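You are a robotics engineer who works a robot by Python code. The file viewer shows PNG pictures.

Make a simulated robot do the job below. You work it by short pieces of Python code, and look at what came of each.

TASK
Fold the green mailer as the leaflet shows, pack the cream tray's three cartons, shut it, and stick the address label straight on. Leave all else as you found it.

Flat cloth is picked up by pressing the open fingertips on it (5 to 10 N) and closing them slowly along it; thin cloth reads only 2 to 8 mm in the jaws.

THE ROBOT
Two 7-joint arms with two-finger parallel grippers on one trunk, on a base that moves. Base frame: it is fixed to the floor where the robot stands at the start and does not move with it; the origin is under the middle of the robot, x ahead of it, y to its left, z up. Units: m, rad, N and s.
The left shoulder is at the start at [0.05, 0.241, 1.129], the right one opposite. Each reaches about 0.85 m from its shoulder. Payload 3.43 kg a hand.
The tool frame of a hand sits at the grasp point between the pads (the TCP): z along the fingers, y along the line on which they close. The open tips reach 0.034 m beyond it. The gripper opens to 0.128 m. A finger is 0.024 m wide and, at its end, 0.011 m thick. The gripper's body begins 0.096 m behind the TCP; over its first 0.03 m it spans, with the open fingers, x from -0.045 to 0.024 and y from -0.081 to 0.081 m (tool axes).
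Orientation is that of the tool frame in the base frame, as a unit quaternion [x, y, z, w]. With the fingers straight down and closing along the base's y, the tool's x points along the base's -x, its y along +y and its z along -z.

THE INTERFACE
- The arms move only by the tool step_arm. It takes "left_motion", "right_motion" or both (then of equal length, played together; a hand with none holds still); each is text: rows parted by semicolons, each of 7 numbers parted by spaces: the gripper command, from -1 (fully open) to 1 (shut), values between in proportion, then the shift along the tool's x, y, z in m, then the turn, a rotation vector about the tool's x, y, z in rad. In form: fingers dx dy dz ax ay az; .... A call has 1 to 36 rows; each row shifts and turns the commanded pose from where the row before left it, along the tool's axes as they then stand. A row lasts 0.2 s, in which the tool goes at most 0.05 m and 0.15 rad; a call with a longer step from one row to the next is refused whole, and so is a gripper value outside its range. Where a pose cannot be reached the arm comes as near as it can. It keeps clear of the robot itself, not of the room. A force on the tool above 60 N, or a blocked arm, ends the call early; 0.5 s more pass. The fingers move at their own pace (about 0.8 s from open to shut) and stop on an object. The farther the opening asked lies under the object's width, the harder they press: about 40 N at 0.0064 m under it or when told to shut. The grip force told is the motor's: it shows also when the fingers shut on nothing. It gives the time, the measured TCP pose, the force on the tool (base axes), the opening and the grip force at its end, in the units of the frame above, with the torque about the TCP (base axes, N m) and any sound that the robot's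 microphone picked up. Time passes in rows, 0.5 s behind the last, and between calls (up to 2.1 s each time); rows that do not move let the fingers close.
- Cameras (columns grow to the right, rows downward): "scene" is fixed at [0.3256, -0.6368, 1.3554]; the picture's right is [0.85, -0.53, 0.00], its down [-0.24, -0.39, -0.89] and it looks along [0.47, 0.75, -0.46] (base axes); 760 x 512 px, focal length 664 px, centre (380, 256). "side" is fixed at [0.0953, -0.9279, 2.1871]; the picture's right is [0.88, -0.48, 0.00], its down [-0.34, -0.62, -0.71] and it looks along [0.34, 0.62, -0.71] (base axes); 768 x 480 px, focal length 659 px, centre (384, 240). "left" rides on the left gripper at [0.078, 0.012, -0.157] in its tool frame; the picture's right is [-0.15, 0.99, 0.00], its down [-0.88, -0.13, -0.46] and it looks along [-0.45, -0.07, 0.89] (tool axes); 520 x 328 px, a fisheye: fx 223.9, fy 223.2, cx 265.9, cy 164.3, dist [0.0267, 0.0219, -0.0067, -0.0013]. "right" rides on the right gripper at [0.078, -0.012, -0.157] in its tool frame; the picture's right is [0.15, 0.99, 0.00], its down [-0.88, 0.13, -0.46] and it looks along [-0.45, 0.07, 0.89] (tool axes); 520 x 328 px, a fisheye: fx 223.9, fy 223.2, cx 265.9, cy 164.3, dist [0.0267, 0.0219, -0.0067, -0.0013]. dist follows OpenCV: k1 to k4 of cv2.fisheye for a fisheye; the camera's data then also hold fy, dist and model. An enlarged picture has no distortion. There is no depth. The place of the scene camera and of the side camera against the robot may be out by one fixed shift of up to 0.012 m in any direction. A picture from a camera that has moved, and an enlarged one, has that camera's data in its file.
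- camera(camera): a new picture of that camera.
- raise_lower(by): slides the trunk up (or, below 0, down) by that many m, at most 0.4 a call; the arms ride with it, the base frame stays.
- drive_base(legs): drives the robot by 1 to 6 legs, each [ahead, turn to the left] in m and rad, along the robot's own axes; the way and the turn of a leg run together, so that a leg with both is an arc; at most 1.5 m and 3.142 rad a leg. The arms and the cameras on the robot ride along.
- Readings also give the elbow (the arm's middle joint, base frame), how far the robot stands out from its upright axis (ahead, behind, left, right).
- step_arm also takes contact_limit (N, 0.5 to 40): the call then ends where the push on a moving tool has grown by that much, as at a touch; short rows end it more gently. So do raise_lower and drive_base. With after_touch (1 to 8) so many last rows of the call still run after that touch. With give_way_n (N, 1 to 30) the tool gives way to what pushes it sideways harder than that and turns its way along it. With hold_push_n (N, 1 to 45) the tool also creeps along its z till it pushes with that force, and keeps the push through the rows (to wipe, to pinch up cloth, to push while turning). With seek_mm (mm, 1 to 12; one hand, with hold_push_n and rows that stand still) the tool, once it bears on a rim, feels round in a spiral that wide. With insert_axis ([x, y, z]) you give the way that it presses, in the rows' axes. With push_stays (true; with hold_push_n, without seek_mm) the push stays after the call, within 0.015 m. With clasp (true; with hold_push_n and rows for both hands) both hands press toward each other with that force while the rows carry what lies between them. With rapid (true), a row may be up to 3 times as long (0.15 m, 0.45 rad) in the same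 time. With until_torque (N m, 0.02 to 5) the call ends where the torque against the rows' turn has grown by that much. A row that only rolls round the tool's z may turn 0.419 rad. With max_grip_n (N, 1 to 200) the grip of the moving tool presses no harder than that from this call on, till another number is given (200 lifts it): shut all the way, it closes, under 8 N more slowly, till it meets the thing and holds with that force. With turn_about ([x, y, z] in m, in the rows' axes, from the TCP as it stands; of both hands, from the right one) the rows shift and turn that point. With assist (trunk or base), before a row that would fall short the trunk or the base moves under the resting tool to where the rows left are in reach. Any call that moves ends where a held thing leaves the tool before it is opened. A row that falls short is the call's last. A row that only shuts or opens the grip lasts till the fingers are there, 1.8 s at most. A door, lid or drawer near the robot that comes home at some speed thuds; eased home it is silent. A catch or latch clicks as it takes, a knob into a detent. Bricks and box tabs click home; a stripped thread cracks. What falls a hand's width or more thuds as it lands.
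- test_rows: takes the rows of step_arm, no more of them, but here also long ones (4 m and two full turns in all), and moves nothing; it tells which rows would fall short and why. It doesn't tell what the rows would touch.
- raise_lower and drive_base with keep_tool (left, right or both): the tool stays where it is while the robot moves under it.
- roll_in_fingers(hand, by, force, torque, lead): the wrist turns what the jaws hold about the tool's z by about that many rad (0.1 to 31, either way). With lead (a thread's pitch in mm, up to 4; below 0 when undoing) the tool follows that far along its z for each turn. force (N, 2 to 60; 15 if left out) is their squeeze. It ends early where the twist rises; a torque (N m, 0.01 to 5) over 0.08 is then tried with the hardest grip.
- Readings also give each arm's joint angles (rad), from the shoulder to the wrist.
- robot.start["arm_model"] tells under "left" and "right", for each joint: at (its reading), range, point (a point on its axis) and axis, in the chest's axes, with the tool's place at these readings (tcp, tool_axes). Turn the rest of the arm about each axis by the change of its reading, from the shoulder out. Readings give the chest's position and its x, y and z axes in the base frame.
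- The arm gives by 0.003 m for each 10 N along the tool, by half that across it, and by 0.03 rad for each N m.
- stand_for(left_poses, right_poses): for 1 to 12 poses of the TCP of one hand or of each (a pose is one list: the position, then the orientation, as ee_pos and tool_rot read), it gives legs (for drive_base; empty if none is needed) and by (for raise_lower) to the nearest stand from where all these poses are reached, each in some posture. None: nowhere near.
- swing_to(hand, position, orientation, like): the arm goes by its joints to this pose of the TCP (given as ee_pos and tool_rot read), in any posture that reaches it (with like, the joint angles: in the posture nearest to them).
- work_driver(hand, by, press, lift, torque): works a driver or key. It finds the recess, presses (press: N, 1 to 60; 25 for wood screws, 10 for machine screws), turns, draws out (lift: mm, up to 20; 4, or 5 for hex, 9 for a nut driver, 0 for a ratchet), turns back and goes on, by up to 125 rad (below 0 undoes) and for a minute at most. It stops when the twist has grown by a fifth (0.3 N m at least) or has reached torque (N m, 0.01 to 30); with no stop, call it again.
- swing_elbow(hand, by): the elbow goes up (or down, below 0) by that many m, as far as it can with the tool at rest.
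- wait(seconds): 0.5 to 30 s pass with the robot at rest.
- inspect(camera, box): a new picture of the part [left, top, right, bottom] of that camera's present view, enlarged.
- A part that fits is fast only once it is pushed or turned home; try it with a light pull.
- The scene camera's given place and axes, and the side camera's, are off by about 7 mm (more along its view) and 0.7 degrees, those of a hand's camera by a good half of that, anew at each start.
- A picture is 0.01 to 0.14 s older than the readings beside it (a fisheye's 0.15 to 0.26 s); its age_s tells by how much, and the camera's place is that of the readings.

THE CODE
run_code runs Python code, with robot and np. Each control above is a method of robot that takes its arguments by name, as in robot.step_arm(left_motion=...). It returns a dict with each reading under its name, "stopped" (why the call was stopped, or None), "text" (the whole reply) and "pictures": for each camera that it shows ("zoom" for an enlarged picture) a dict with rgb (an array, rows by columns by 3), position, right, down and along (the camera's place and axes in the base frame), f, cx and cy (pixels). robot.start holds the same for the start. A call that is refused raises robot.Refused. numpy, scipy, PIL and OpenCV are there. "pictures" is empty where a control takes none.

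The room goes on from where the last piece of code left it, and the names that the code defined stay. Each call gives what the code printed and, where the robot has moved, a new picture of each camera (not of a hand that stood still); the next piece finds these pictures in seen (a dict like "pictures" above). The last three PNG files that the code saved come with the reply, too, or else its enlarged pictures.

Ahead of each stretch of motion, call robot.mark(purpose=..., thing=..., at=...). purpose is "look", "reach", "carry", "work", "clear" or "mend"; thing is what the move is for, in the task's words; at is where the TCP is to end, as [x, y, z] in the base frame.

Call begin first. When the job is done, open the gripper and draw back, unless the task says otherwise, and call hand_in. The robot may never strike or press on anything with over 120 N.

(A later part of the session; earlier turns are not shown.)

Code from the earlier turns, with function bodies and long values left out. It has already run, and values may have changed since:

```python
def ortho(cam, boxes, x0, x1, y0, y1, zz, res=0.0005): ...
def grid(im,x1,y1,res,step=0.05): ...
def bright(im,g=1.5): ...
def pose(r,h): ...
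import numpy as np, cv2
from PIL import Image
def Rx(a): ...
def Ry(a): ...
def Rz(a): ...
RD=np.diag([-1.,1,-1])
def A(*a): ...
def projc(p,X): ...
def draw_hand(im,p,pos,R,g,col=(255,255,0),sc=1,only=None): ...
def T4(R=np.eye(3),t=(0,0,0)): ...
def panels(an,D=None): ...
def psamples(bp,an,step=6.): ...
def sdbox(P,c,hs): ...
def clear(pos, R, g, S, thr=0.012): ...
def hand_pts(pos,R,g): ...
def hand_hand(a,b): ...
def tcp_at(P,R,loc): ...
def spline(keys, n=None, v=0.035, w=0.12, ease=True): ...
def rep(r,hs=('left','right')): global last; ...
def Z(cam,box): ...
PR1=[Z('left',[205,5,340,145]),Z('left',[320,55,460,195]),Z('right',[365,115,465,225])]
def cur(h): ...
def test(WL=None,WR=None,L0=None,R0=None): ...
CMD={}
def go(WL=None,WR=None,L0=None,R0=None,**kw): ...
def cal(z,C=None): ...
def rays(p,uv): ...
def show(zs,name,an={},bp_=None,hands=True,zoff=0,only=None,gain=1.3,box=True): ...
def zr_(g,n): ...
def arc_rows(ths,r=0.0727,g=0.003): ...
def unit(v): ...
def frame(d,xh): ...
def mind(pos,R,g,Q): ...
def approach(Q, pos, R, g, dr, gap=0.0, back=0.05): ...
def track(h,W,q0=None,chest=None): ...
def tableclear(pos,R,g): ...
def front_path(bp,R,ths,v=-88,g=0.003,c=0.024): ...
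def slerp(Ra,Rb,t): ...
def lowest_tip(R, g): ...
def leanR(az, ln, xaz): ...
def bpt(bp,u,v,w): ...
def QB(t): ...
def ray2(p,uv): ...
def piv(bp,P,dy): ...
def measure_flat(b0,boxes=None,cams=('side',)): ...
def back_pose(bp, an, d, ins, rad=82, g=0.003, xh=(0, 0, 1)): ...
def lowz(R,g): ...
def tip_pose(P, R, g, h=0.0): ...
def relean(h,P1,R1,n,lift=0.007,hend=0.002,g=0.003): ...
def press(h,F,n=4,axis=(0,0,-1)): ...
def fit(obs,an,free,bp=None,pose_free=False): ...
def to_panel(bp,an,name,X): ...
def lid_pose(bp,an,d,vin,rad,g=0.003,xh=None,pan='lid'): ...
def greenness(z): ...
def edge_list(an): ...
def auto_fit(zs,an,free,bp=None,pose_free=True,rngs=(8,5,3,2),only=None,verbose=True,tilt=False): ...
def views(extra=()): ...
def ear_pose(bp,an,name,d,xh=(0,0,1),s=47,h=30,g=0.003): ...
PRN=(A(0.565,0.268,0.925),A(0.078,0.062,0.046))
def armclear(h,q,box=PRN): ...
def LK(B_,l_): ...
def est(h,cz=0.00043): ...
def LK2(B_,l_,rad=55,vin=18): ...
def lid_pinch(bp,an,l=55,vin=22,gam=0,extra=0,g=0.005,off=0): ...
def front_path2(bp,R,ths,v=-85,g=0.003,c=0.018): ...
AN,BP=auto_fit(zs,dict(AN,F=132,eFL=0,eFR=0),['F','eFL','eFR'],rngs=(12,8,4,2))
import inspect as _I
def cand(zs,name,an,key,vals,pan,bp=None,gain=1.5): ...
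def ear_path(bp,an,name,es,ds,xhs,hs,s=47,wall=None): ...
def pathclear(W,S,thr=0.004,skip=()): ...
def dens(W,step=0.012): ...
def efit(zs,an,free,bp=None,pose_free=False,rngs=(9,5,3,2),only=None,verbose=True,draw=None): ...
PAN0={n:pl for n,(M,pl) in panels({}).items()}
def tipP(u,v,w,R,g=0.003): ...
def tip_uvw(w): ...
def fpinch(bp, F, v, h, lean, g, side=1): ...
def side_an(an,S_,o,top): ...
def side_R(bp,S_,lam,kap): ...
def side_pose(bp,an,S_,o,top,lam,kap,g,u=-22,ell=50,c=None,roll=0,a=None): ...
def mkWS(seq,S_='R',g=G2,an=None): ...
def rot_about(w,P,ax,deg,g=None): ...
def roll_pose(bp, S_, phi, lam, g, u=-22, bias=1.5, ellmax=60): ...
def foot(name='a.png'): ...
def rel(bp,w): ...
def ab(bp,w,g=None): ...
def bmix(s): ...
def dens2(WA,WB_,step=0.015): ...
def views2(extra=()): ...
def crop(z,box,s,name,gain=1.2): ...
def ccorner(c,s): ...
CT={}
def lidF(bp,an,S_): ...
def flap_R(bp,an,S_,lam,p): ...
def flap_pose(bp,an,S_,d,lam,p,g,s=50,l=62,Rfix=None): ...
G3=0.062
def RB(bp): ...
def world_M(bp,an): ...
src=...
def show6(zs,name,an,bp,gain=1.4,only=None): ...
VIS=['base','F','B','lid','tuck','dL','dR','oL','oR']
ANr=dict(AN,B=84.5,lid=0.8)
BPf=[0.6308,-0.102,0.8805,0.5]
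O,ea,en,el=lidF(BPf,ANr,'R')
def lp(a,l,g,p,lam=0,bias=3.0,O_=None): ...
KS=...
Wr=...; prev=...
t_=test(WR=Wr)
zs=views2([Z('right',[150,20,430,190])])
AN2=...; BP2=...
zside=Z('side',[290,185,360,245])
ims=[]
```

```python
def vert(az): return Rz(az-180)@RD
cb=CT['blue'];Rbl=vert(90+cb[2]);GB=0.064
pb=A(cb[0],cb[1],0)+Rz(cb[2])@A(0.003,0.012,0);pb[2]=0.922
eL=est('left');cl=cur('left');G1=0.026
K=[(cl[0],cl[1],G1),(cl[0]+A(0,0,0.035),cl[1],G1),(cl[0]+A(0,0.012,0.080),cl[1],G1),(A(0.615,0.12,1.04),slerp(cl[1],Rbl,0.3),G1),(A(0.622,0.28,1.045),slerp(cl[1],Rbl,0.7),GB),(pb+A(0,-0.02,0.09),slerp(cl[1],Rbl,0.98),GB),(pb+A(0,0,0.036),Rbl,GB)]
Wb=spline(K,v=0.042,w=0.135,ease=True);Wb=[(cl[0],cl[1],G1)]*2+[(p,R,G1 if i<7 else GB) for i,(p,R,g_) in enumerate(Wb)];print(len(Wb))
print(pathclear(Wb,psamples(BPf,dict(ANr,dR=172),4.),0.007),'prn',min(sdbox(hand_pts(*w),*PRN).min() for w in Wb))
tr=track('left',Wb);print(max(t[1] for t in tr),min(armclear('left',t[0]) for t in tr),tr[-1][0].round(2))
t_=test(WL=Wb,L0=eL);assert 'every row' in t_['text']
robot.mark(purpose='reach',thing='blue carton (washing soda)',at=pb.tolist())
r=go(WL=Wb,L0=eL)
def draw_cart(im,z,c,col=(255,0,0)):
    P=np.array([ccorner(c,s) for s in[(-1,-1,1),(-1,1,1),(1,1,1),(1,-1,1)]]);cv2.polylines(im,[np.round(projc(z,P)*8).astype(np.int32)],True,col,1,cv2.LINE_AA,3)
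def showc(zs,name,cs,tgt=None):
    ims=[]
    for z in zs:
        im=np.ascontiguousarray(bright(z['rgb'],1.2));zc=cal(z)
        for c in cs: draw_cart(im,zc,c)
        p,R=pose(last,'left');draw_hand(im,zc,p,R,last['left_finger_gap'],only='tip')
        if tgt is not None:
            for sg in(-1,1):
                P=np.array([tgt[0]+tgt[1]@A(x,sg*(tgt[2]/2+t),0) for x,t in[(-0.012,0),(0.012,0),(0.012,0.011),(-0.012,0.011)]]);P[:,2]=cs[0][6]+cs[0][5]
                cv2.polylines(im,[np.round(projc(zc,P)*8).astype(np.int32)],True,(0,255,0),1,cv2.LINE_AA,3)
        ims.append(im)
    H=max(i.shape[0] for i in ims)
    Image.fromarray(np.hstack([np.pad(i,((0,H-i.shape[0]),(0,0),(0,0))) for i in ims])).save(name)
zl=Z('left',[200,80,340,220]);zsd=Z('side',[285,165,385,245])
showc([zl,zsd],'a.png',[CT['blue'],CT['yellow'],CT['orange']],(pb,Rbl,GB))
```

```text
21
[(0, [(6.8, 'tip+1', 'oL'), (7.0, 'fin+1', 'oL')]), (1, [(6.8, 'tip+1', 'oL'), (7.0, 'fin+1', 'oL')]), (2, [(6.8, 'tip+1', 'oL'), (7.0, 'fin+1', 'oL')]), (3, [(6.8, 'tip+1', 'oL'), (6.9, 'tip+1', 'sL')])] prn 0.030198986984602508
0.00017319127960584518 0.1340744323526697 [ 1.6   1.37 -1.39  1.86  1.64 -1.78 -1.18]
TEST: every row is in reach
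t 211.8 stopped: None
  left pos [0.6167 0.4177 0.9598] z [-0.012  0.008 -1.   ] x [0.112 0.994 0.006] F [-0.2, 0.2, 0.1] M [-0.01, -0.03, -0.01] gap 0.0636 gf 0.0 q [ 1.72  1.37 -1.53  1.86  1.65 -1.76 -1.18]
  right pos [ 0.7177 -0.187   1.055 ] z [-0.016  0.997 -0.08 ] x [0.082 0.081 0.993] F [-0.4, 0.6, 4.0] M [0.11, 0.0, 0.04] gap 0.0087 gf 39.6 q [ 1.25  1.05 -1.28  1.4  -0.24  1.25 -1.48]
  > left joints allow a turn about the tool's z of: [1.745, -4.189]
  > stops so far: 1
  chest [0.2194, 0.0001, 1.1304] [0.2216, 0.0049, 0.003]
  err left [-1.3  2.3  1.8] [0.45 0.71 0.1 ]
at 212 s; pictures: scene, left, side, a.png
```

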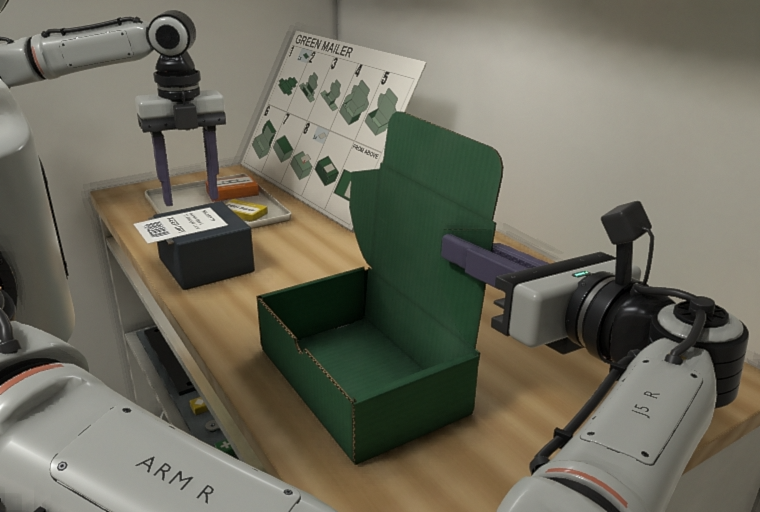

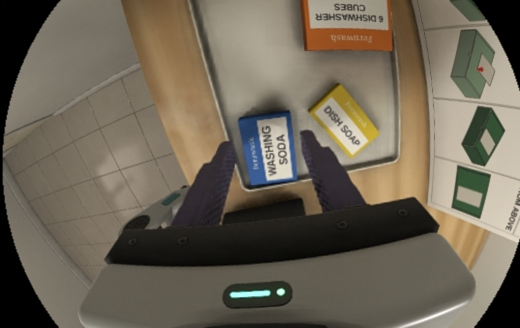

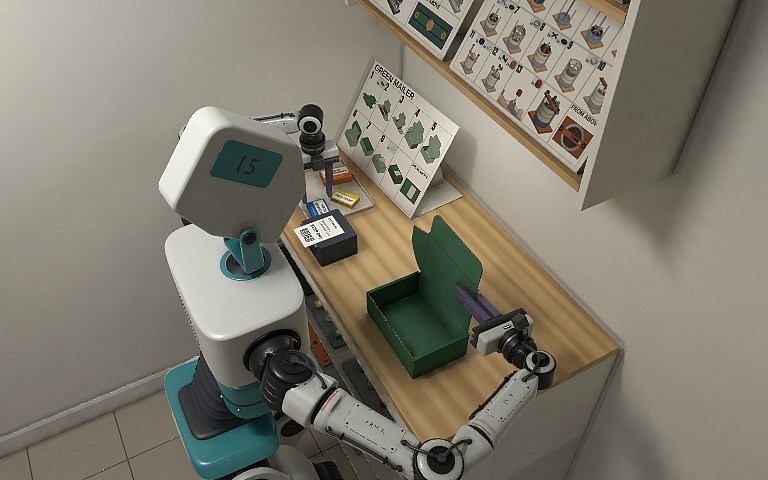

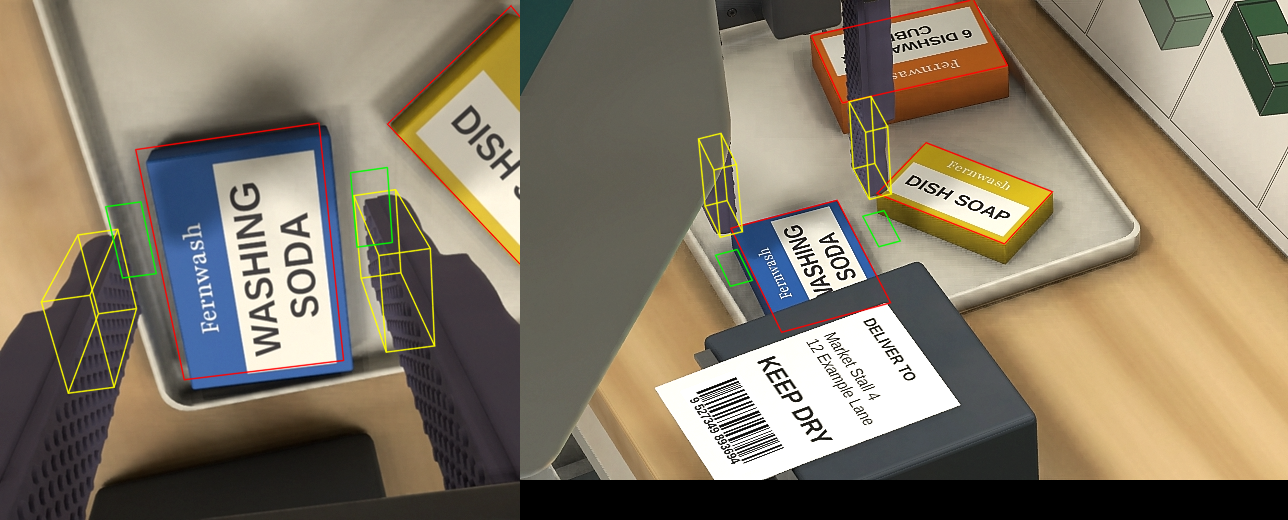

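```python
cl=cur('left');tg=pb+A(0.0014,-0.002,0)
W1=[(cl[0]+(tg-cl[0])*A(0.7,0.7,0.3),Rbl,GB),(cl[0]+(tg-cl[0])*A(1,1,0.58),Rbl,GB)]
W1=[(p,cl[1],GB) for p,R,g_ in W1]+[(tg+A(0,0,0.009),cl[1],GB),(tg+A(0,0,0.004),cl[1],GB),(tg,cl[1],GB)]
r=go(WL=W1,contact_limit=6)
z=Z('left',[200,80,340,220]);showc([z],'a.png',[CT['blue']])
```

```text
t 213.9 stopped: stopped in row 5 (left hand): the force on the tool changed by as much as was asked; the commanded pose now lies on the row's line, as far along as the tool got
  left pos [0.6198 0.4143 0.9312] z [-0.012  0.008 -1.   ] x [0.113 0.994 0.006] F [0.6, -0.7, 0.5] M [-0.01, 0.0, 0.0] gap 0.0638 gf 0.1 q [ 1.66  1.37 -1.55  1.87  1.62 -1.68 -1.18]
  right pos [ 0.7174 -0.187   1.055 ] z [-0.016  0.997 -0.08 ] x [0.082 0.081 0.993] F [-1.3, 0.5, 2.7] M [0.06, -0.01, 0.0] gap 0.0087 gf 40.2 q [ 1.25  1.05 -1.28  1.41 -0.24  1.25 -1.48]
  > left joints allow a turn about the tool's z of: [1.745, -4.189]
  > stops so far: 1
  > stopped in row 5 (left hand): the force on the tool changed by as much as was asked; the commanded pose now lies on the row's line, as far along as the tool got
  chest [0.2195, 0.0001, 1.1303] [0.2216, 0.0049, 0.003]
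  err left [0.4 0.9 9.2] [-0.   -0.   -0.08]
at 214 s; pictures: scene, left, side, a.png
```

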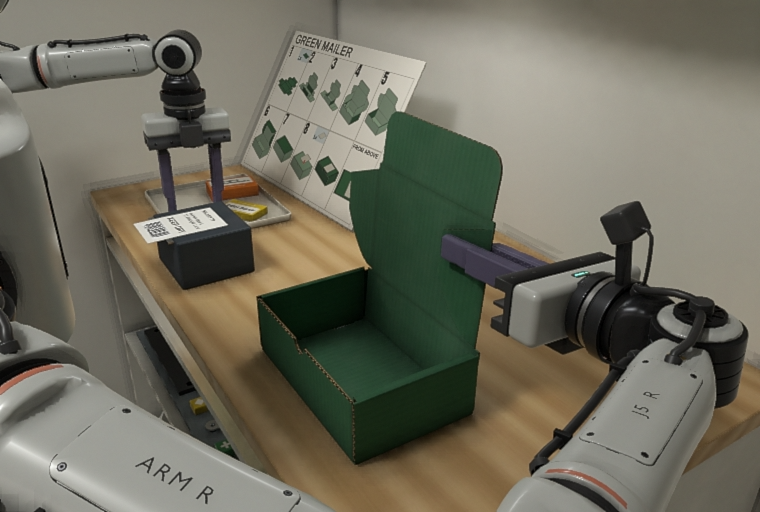

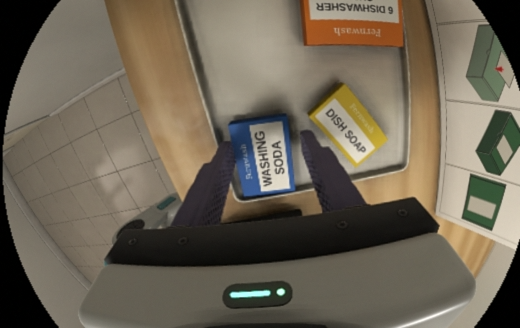

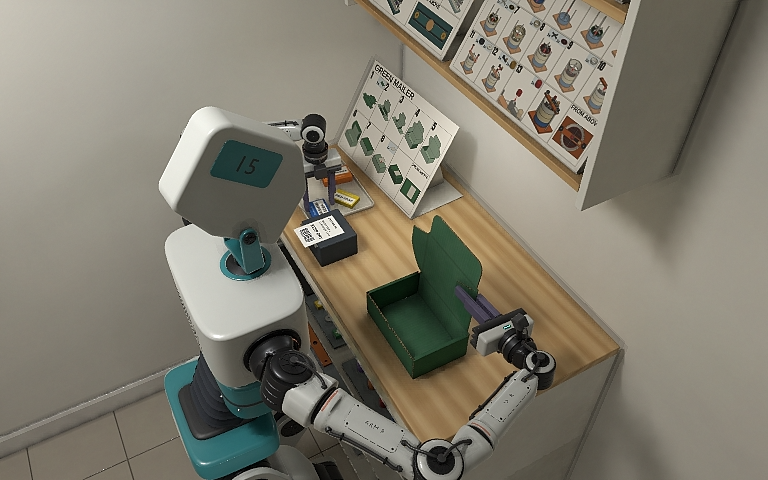

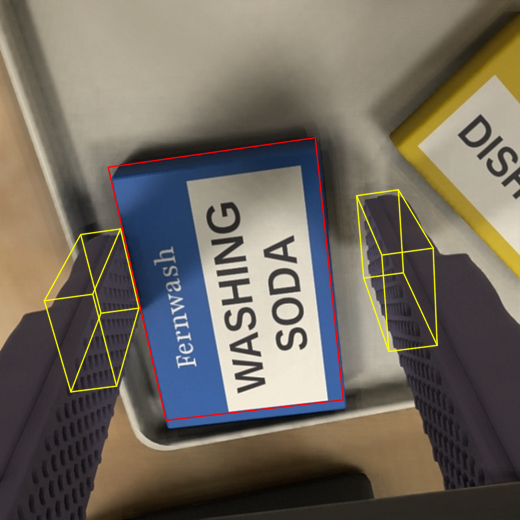

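```python
cl=cur('left');dx=Rz(cb[2])@A(-0.0021,0,0)
W1=[(cl[0]+dx+A(0,0,0.0005),cl[1],GB),(cl[0]+dx+A(0,0,-0.004),cl[1],GB),(cl[0]+dx+A(0,0,-0.009),cl[1],GB)]
r=go(WL=W1,contact_limit=7)
z=Z('left',[200,80,340,220]);showc([z],'a.png',[CT['blue']])
```

```text
t 215.1 stopped: stopped in row 3 (left hand): the force on the tool changed by as much as was asked; the commanded pose now lies on the row's line, as far along as the tool got
  left pos [0.6202 0.4132 0.931 ] z [-0.014  0.009 -1.   ] x [0.113 0.994 0.008] F [-0.8, -0.1, 0.0] M [0.0, -0.01, -0.01] gap 0.0638 gf 0.1 q [ 1.65  1.37 -1.54  1.88  1.62 -1.68 -1.17]
  right pos [ 0.7176 -0.1869  1.055 ] z [-0.016  0.997 -0.078] x [0.08  0.079 0.994] F [-0.4, -1.6, 2.5] M [-0.34, 0.02, 0.01] gap 0.0087 gf 39.9 q [ 1.25  1.05 -1.28  1.41 -0.24  1.25 -1.48]
  > left joints allow a turn about the tool's z of: [1.745, -4.189]
  > stops so far: 1
  > stopped in row 3 (left hand): the force on the tool changed by as much as was asked; the commanded pose now lies on the row's line, as far along as the tool got
  chest [0.2197, -0.0, 1.1303] [0.2216, 0.0049, 0.003]
  err left [ 2.5 -1.3  8.8] [ 0.09  0.08 -0.  ]
at 215 s; pictures: scene, side, a.png
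```

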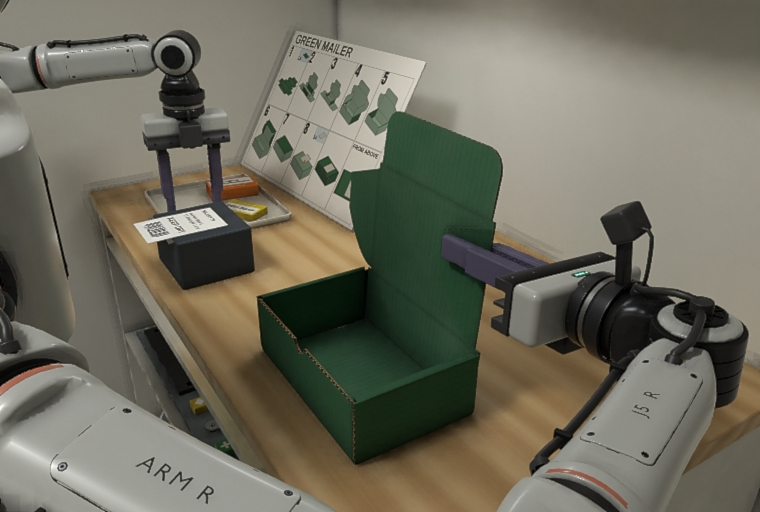

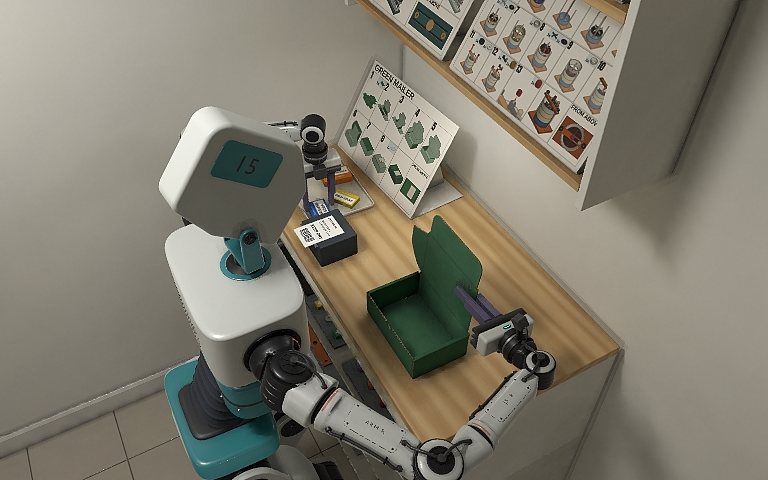

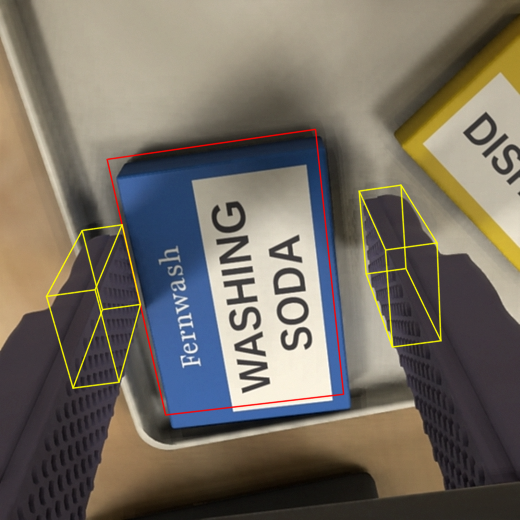

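```python
z=Z('left',[205,115,265,185]);z2=Z('side',[295,190,335,225])
im=[cv2.resize(bright(z['rgb'],1.8),None,fx=1.7,fy=1.7,interpolation=cv2.INTER_CUBIC),cv2.resize(bright(z2['rgb'],1.5)[:,100:600],None,fx=1.7,fy=1.7,interpolation=cv2.INTER_CUBIC)]
H=max(i.shape[0] for i in im);Image.fromarray(np.hstack([np.pad(i,((0,H-i.shape[0]),(0,0),(0,0))) for i in im])).save('a.png')
```

```text
at 215 s; pictures: a.png
```

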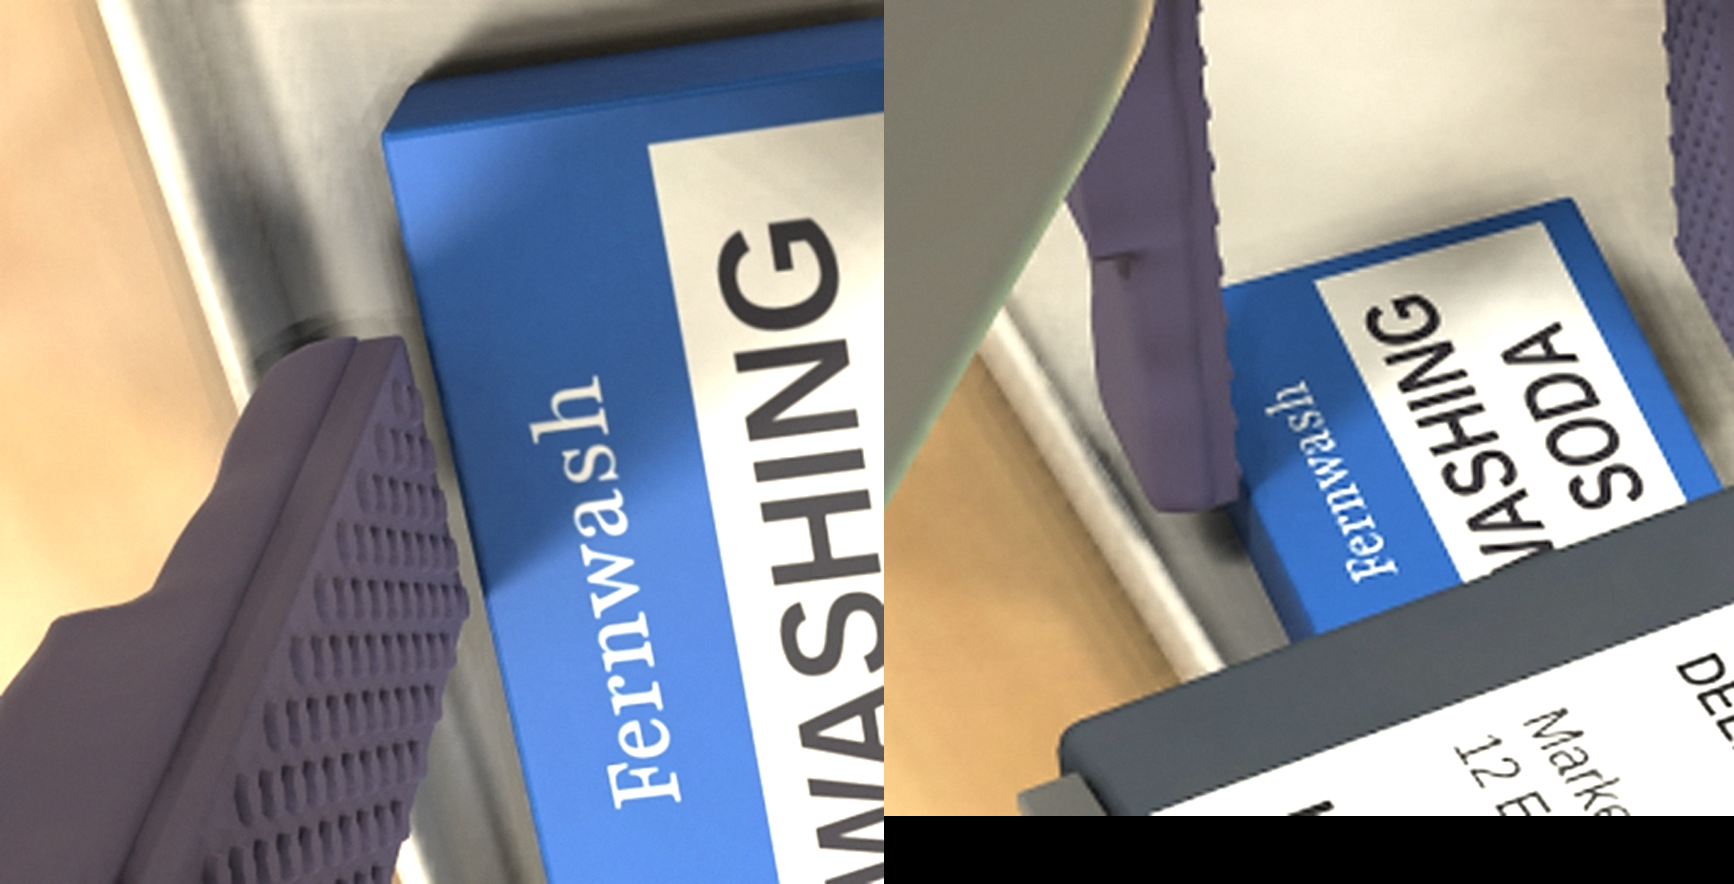

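```python
cl=cur('left');Rc=Rz(cb[2]);GB=0.060
robot.mark(purpose='mend',thing='blue carton (washing soda)',at=(cl[0]+Rc@A(-0.002,0.018,-0.009)).tolist())
W1=[(cl[0]+Rc@A(-0.001,0.012,0.003),cl[1],GB),(cl[0]+Rc@A(-0.002,0.026,0.003),cl[1],GB),(cl[0]+Rc@A(-0.002,0.033,0.002),cl[1],GB)]
r=go(WL=W1)
z=Z('left',[205,115,265,185]);z1=Z('left',[200,80,340,220]);show([z,z1],'a.png',box=False,hands=False,gain=1.6)
```

```text
t 216.3 stopped: None
  left pos [0.6203 0.4452 0.932 ] z [-0.012  0.005 -1.   ] x [0.11  0.994 0.004] F [0.4, -0.3, -1.1] M [0.0, 0.01, 0.01] gap 0.0596 gf 0.1 q [ 1.64  1.41 -1.53  1.8   1.61 -1.69 -1.28]
  right pos [ 0.7176 -0.187   1.055 ] z [-0.016  0.997 -0.08 ] x [0.082 0.081 0.993] F [0.8, -0.9, 0.5] M [-0.12, 0.03, -0.01] gap 0.0087 gf 40.0 q [ 1.25  1.05 -1.28  1.41 -0.24  1.25 -1.48]
  > left joints allow a turn about the tool's z of: [1.571, -4.189]
  > stops so far: 1
  chest [0.2197, 0.0001, 1.1304] [0.2216, 0.0049, 0.003]
  err left [-1.7 -1.  -1. ] [-0.25 -0.07  0.16]
at 216 s; pictures: scene, left, side, a.png
```

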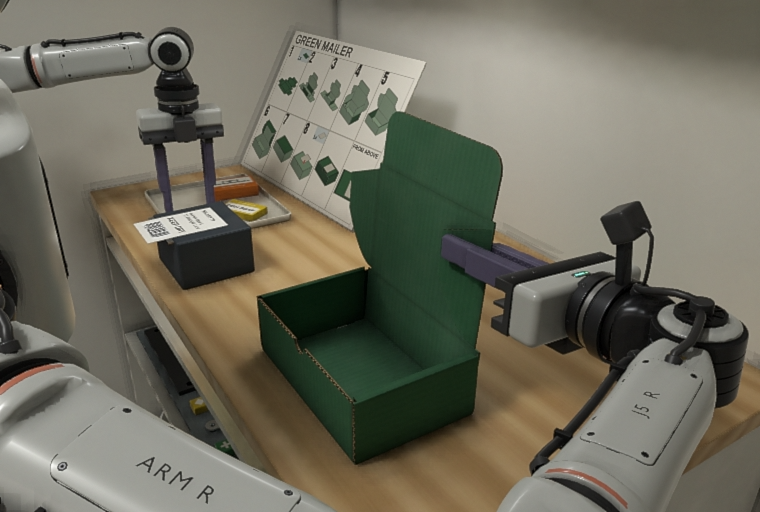

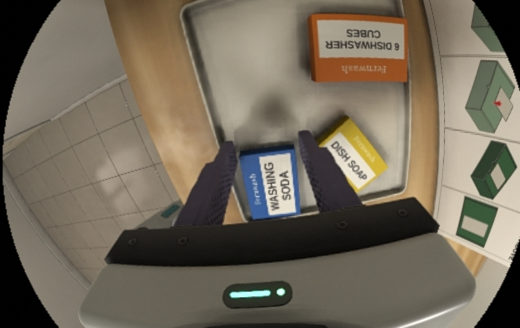

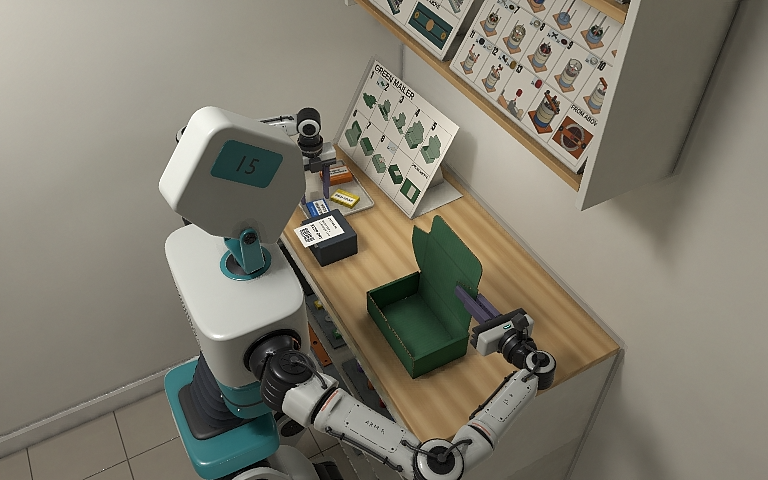

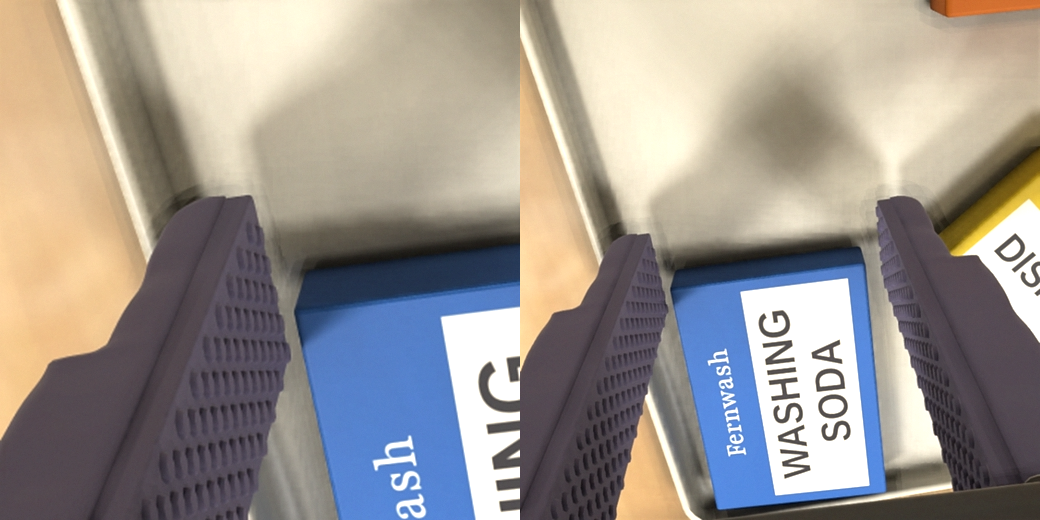

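```python
c0=CMD['left'];p1=c0[0]+Rc@A(0.0008,0,0)
W1=[(p1+A(0,0,-0.005),c0[1],GB),(p1+A(0,0,-0.0105),c0[1],GB)]
r=go(WL=W1,L0=c0,contact_limit=7)
if r['stopped'] is None:
    p2=W1[-1][0]+Rc@A(0,-0.012,0)
    robot.mark(purpose='reach',thing='blue carton (washing soda)',at=p2.tolist())
    r=go(WL=[(W1[-1][0]+Rc@A(0,-0.008,0),c0[1],GB),(p2,c0[1],0.0),(p2,c0[1],0.0)],L0=CMD['left'],max_grip_n=14)
z=Z('left',[205,115,265,185]);z1=Z('left',[200,80,340,220]);show([z,z1],'a.png',box=False,hands=False,gain=1.6)
```

```text
t 217.2 stopped: None
  left pos [0.622  0.4464 0.9202] z [-0.012  0.005 -1.   ] x [0.11  0.994 0.004] F [0.5, 0.2, -0.4] M [0.04, 0.01, -0.01] gap 0.0596 gf 0.1 q [ 1.62  1.4  -1.54  1.8   1.6  -1.66 -1.28]
  right pos [ 0.7176 -0.187   1.055 ] z [-0.016  0.997 -0.08 ] x [0.082 0.081 0.993] F [-0.2, 0.6, -0.1] M [0.01, 0.04, -0.01] gap 0.0087 gf 39.7 q [ 1.25  1.05 -1.28  1.41 -0.24  1.25 -1.48]
  > left joints allow a turn about the tool's z of: [1.571, -4.189]
  > stops so far: 1
  chest [0.2197, 0.0001, 1.1304] [0.2216, 0.0049, 0.003]
  err left [-0.7  0.3 -2.3] [-0.25 -0.07  0.16]
t 218.3 stopped: None
  left pos [0.6213 0.4344 0.9226] z [-0.014  0.009 -1.   ] x [0.113 0.994 0.008] F [-0.2, -0.3, -0.5] M [0.02, -0.02, 0.02] gap 0.0546 gf 10.4 q [ 1.62  1.4  -1.53  1.83  1.6  -1.66 -1.24]
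  right pos [ 0.7176 -0.187   1.055 ] z [-0.016  0.997 -0.08 ] x [0.082 0.081 0.993] F [0.4, -0.5, 1.1] M [0.01, 0.01, 0.03] gap 0.0087 gf 40.2 q [ 1.25  1.05 -1.28  1.41 -0.24  1.25 -1.48]
  > left joints allow a turn about the tool's z of: [1.745, -4.189]
  > stops so far: 1
  chest [0.2197, 0.0001, 1.1304] [0.2216, 0.0049, 0.003]
  err left [-0.1  0.2  0.1] [0. 0. 0.]
at 218 s; pictures: scene, left, side, a.png
```

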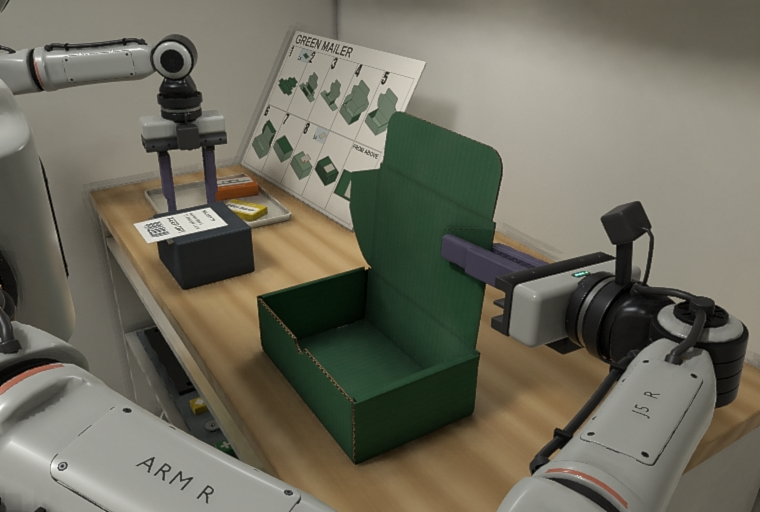

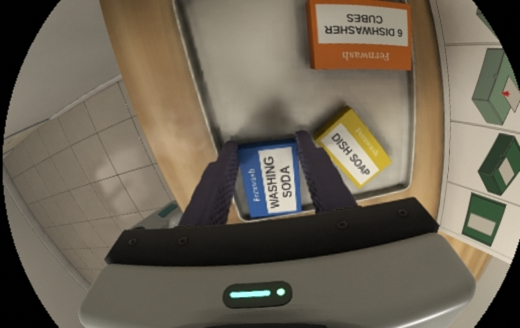

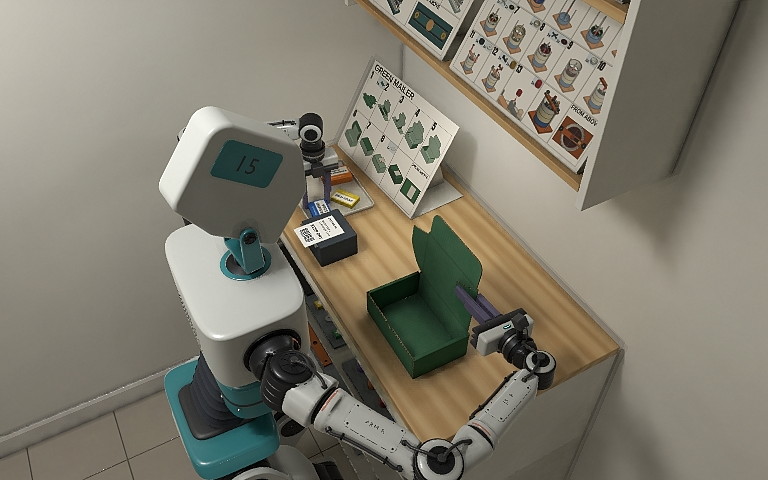

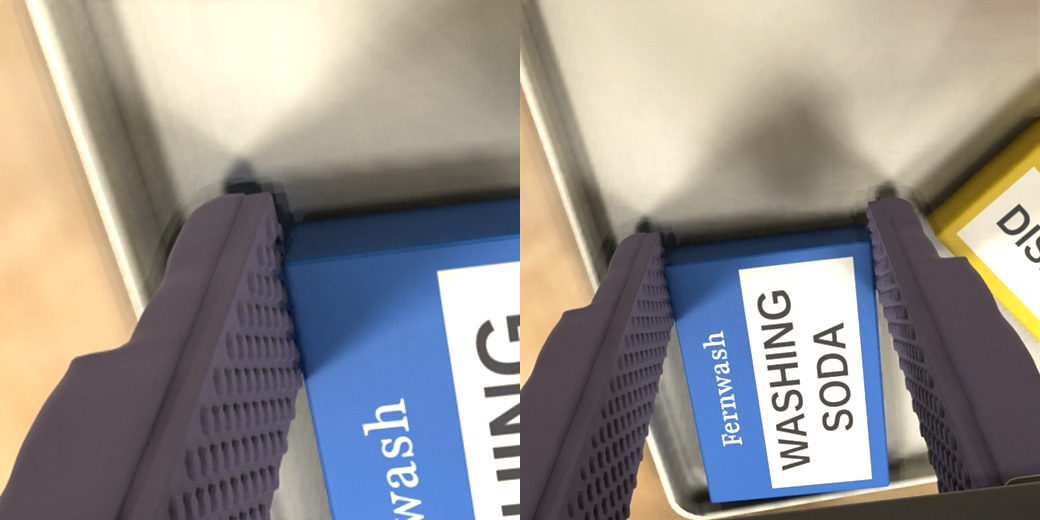

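```python
zs=views2()
AN2,BP2=efit6(zs,dict(ANr,dR=174,F=89),['F','B','lid','dL','tuck'],bp=[0.633,-0.102,0.8805,0.0],rngs=(9,6,4,3,2),only=['F','tuck','dL','oL','oR'])
BP=[BP2[0],BP2[1],0.8805,BP2[3]];AN.update(AN2)
cl=cur('left');Rp=vert(180+BP[3])
pp=bpt(BP,-29,-55,0);pp[2]=cl[0][2]-0.8851+0.882+0.0005
def carton_pts(w,c_tool,half):
    G=np.array([[x,y,z] for x in np.linspace(-1,1,7) for y in np.linspace(-1,1,5) for z in(-1,1)])*half+c_tool
    return w[0]+G@w[1].T
ctb=A(-0.032,0,0.032);hb=A(0.04,0.0272,0.0056)
K=[(cl[0],cl[1],0.0),(cl[0]+A(0,0,0.04),cl[1],0.0),(cl[0]+A(-0.002,-0.012,0.10),slerp(cl[1],Rp,0.06),0.0),(A(0.61,0.28,1.05),slerp(cl[1],Rp,0.38),0.0),(A(0.60,0.07,1.045),slerp(cl[1],Rp,0.8),0.0),(pp+A(0,0.05,0.105),Rp,0.0),(pp+A(0,0.004,0.055),Rp,0.0),(pp+A(0,0,0.008),Rp,0.0)]
Wb=spline(K,v=0.042,w=0.13,ease=True);print(len(Wb))
S=psamples(BP,AN,4.);QS=np.vstack(list(S.values()))
from scipy.spatial import cKDTree
T_=cKDTree(QS)
print('carton-box',[round(T_.query(carton_pts(w,ctb,hb))[0].min()*1000) for w in Wb][-12:],'carton-prn',round(min(sdbox(carton_pts(w,ctb,hb),*PRN).min() for w in Wb),3))
print(pathclear(Wb,S,0.008),min(hand_hand(w,cur('right'))[0] for w in Wb))
t_=test(WL=Wb);assert 'every row' in t_['text']
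robot.mark(purpose='carry',thing='blue carton (washing soda)',at=pp.tolist())
r=go(WL=Wb,max_grip_n=18)
z1=Z('left',[170,70,370,230]);show6([z1,Z('side',[350,250,490,390])],'a.png',AN,BP,only=VIS)
```

```text
{'F': 89.5, 'B': 83.7, 'lid': 1.7, 'dL': 0.6, 'tuck': -3.1} [ 0.6372 -0.0996  0.8808 -0.3829  0.115  -0.064 ] {'F': (69, 0.1), 'tuck': (72, 0.1), 'dL': (34, 0.3), 'oR': (39, 0.3)}
23
carton-box [76, 58, 47, 44, 43, 41, 40, 35, 33, 27, 20, 10] carton-prn 0.024
[] 46
TEST: every row is in reach
t 223.4 stopped: None
  left pos [ 0.6087 -0.1545  0.9285] z [ 0.002 -0.002 -1.   ] x [-1.     0.008 -0.002] F [0.7, -0.2, 0.2] M [0.01, 0.05, 0.0] gap 0.0544 gf 16.3 q [ 1.79 -0.26 -1.7   1.24  1.83 -1.46  1.46]
  right pos [ 0.7176 -0.187   1.055 ] z [-0.016  0.997 -0.08 ] x [0.082 0.081 0.993] F [-0.3, -0.5, 0.7] M [-0.18, 0.02, 0.03] gap 0.0087 gf 40.0 q [ 1.25  1.05 -1.28  1.41 -0.24  1.25 -1.48]
  > left joints allow a turn about the tool's z of: [4.363, -1.571]
  > stops so far: 1
  chest [0.2197, 0.0001, 1.1302] [0.2216, 0.0049, 0.003]
  err left [ 0.8 -0.1  0.5] [-0.11 -0.11 -0.08]
at 223 s; pictures: scene, left, side, a.png
```

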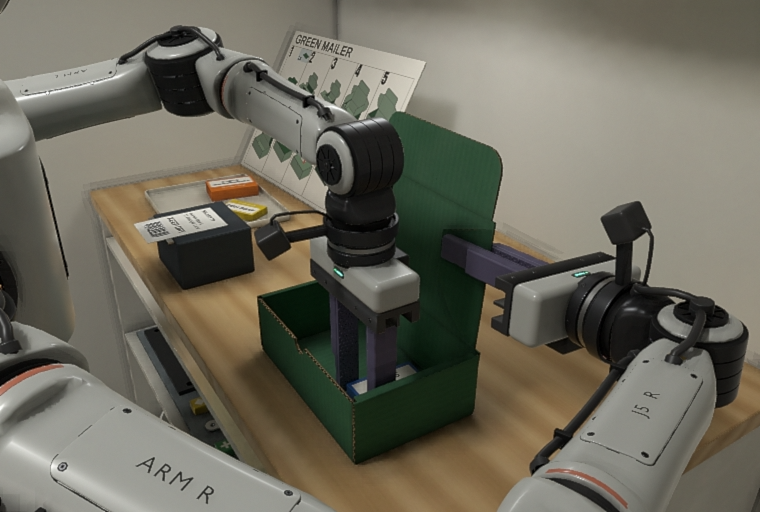

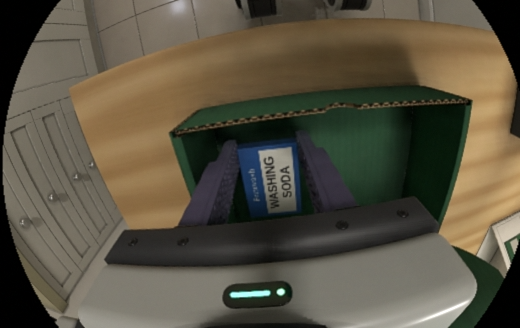

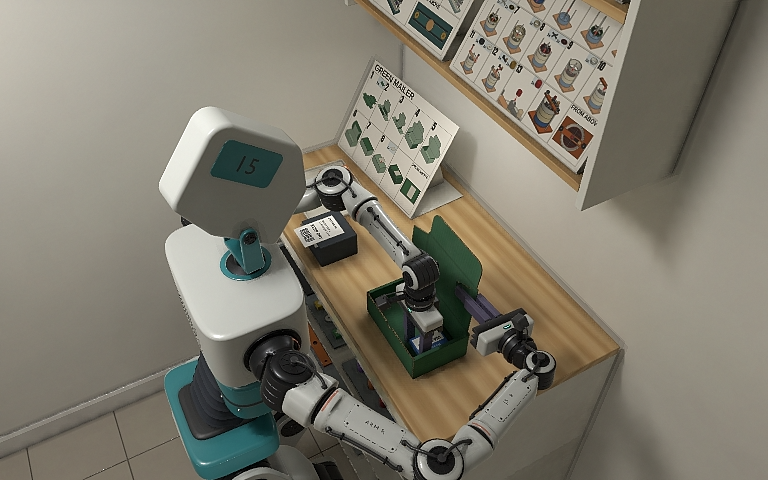

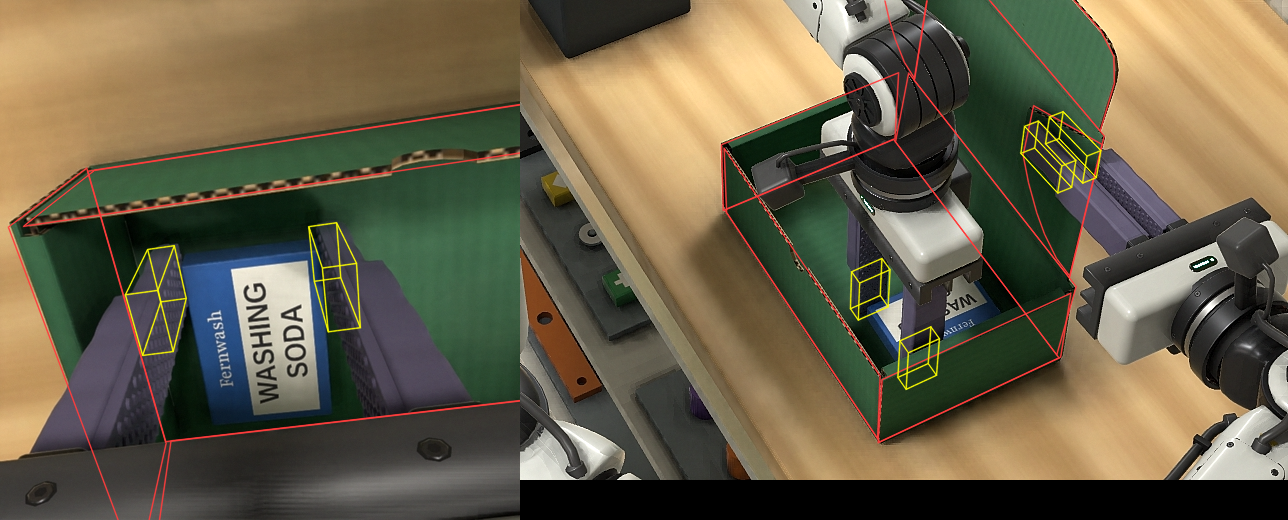

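```python
r=go(WL=[(pp+A(0,0,0.003),Rp,0.0),(pp+A(0,0,-0.001),Rp,0.0)],L0=CMD['left'],contact_limit=3)
co=CT['orange'];Ro=vert(180+co[2]);GO=0.074;G1=0.0605
po=A(co[0],co[1],0)+Rz(co[2])@A(-0.008,0,0);po[2]=0.9235
cl=cur('left')
K=[(cl[0],cl[1],G1),(cl[0]+A(0,0.001,0.04),cl[1],G1),(cl[0]+A(0,0.03,0.098),cl[1],G1),(A(0.615,0.06,1.045),cl[1],G1),(A(0.66,0.30,1.048),slerp(cl[1],Ro,0.6),GO),(po+A(-0.008,-0.035,0.095),Ro,GO),(po+A(0,0,0.042),Ro,GO)]
Wb=spline(K,v=0.044,w=0.135,ease=True);Wb=[(cl[0],cl[1],G1)]*2+[(p,R,G1 if i<8 else GO) for i,(p,R,g_) in enumerate(Wb)];print(len(Wb))
print(pathclear(Wb,S,0.005),'prn',min(sdbox(hand_pts(*w),*PRN).min() for w in Wb),min(hand_hand(w,cur('right'))[0] for w in Wb))
t_=test(WL=Wb);assert 'every row' in t_['text']
robot.mark(purpose='clear',thing='blue carton (washing soda)',at=Wb[5][0].tolist())
r=go(WL=Wb[:2])
robot.mark(purpose='reach',thing='orange carton (dishwasher cubes)',at=po.tolist())
r=go(WL=Wb[2:],L0=CMD['left'])
zl=Z('left',[190,70,350,230]);zsd=Z('side',[350,250,490,390])
showc([zl,zsd],'a.png',[CT['orange'],CT['yellow']],(po,Ro,GO))
```

```text
t 224.5 stopped: stopped in row 2 (left hand): the force on the tool changed by as much as was asked; the commanded pose now lies on the row's line, as far along as the tool got
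  left pos [ 0.6077 -0.1542  0.9214] z [ 0.002 -0.004 -1.   ] x [-1.     0.008 -0.002] F [-0.9, -0.2, 0.7] M [-0.02, 0.0, 0.02] gap 0.0544 gf 15.3 q [ 1.78 -0.26 -1.71  1.24  1.82 -1.45  1.47]
  right pos [ 0.7176 -0.187   1.055 ] z [-0.016  0.997 -0.08 ] x [0.082 0.081 0.993] F [0.0, -0.3, 0.7] M [0.01, -0.02, 0.03] gap 0.0087 gf 40.2 q [ 1.25  1.05 -1.28  1.41 -0.24  1.25 -1.48]
  > left joints allow a turn about the tool's z of: [4.363, -1.571]
  > stops so far: 1
  > stopped in row 2 (left hand): the force on the tool changed by as much as was asked; the commanded pose now lies on the row's line, as far along as the tool got
  chest [0.2197, 0.0001, 1.1302] [0.2216, 0.0049, 0.003]
  err left [-0.2  0.2  2.4] [-0.23 -0.11 -0.08]
24
[(0, [(4.2, 'fin-1', 'iR'), (4.5, 'fin-1', 'sR')]), (1, [(4.2, 'fin-1', 'iR'), (4.5, 'fin-1', 'sR')]), (2, [(4.4, 'fin-1', 'iR'), (4.6, 'fin-1', 'sR')])] prn 0.041825115992378634 46
TEST: every row is in reach
t 225.5 stopped: None
  left pos [ 0.6078 -0.1541  0.9214] z [ 0.002 -0.004 -1.   ] x [-1.     0.008 -0.002] F [0.0, 0.6, 0.7] M [0.03, -0.02, -0.01] gap 0.0604 gf 0.1 q [ 1.78 -0.26 -1.71  1.24  1.82 -1.45  1.47]
  right pos [ 0.7176 -0.187   1.055 ] z [-0.016  0.997 -0.08 ] x [0.082 0.081 0.993] F [0.2, 0.7, 0.1] M [-0.01, -0.05, 0.02] gap 0.0087 gf 40.0 q [ 1.25  1.05 -1.28  1.41 -0.24  1.25 -1.48]
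  > left joints allow a turn about the tool's z of: [4.363, -1.571]
  > stops so far: 1
  chest [0.2197, 0.0001, 1.1302] [0.2216, 0.0049, 0.003]
  err left [0.1 0.1 0. ] [0. 0. 0.]
t 230.3 stopped: None
  left pos [0.7134 0.5215 0.9646] z [ 0.  0. -1.] x [-0.988  0.152  0.   ] F [0.0, -0.8, 0.1] M [0.0, -0.02, -0.03] gap 0.0742 gf 0.0 q [ 1.76  1.14 -1.62  1.18  1.6  -1.72 -0.11]
  right pos [ 0.7176 -0.187   1.055 ] z [-0.014  0.997 -0.078] x [0.082 0.079 0.993] F [0.4, -0.5, -0.1] M [0.0, 0.02, 0.03] gap 0.0087 gf 40.2 q [ 1.25  1.05 -1.28  1.41 -0.24  1.25 -1.48]
  > left joints allow a turn about the tool's z of: [2.793, -2.967]
  > stops so far: 1
  chest [0.2193, 0.0002, 1.1293] [0.2216, 0.0049, 0.003]
  err left [-0.8  2.  -0.9] [0.   0.   0.15]
at 230 s; pictures: scene, left, side, a.png
```

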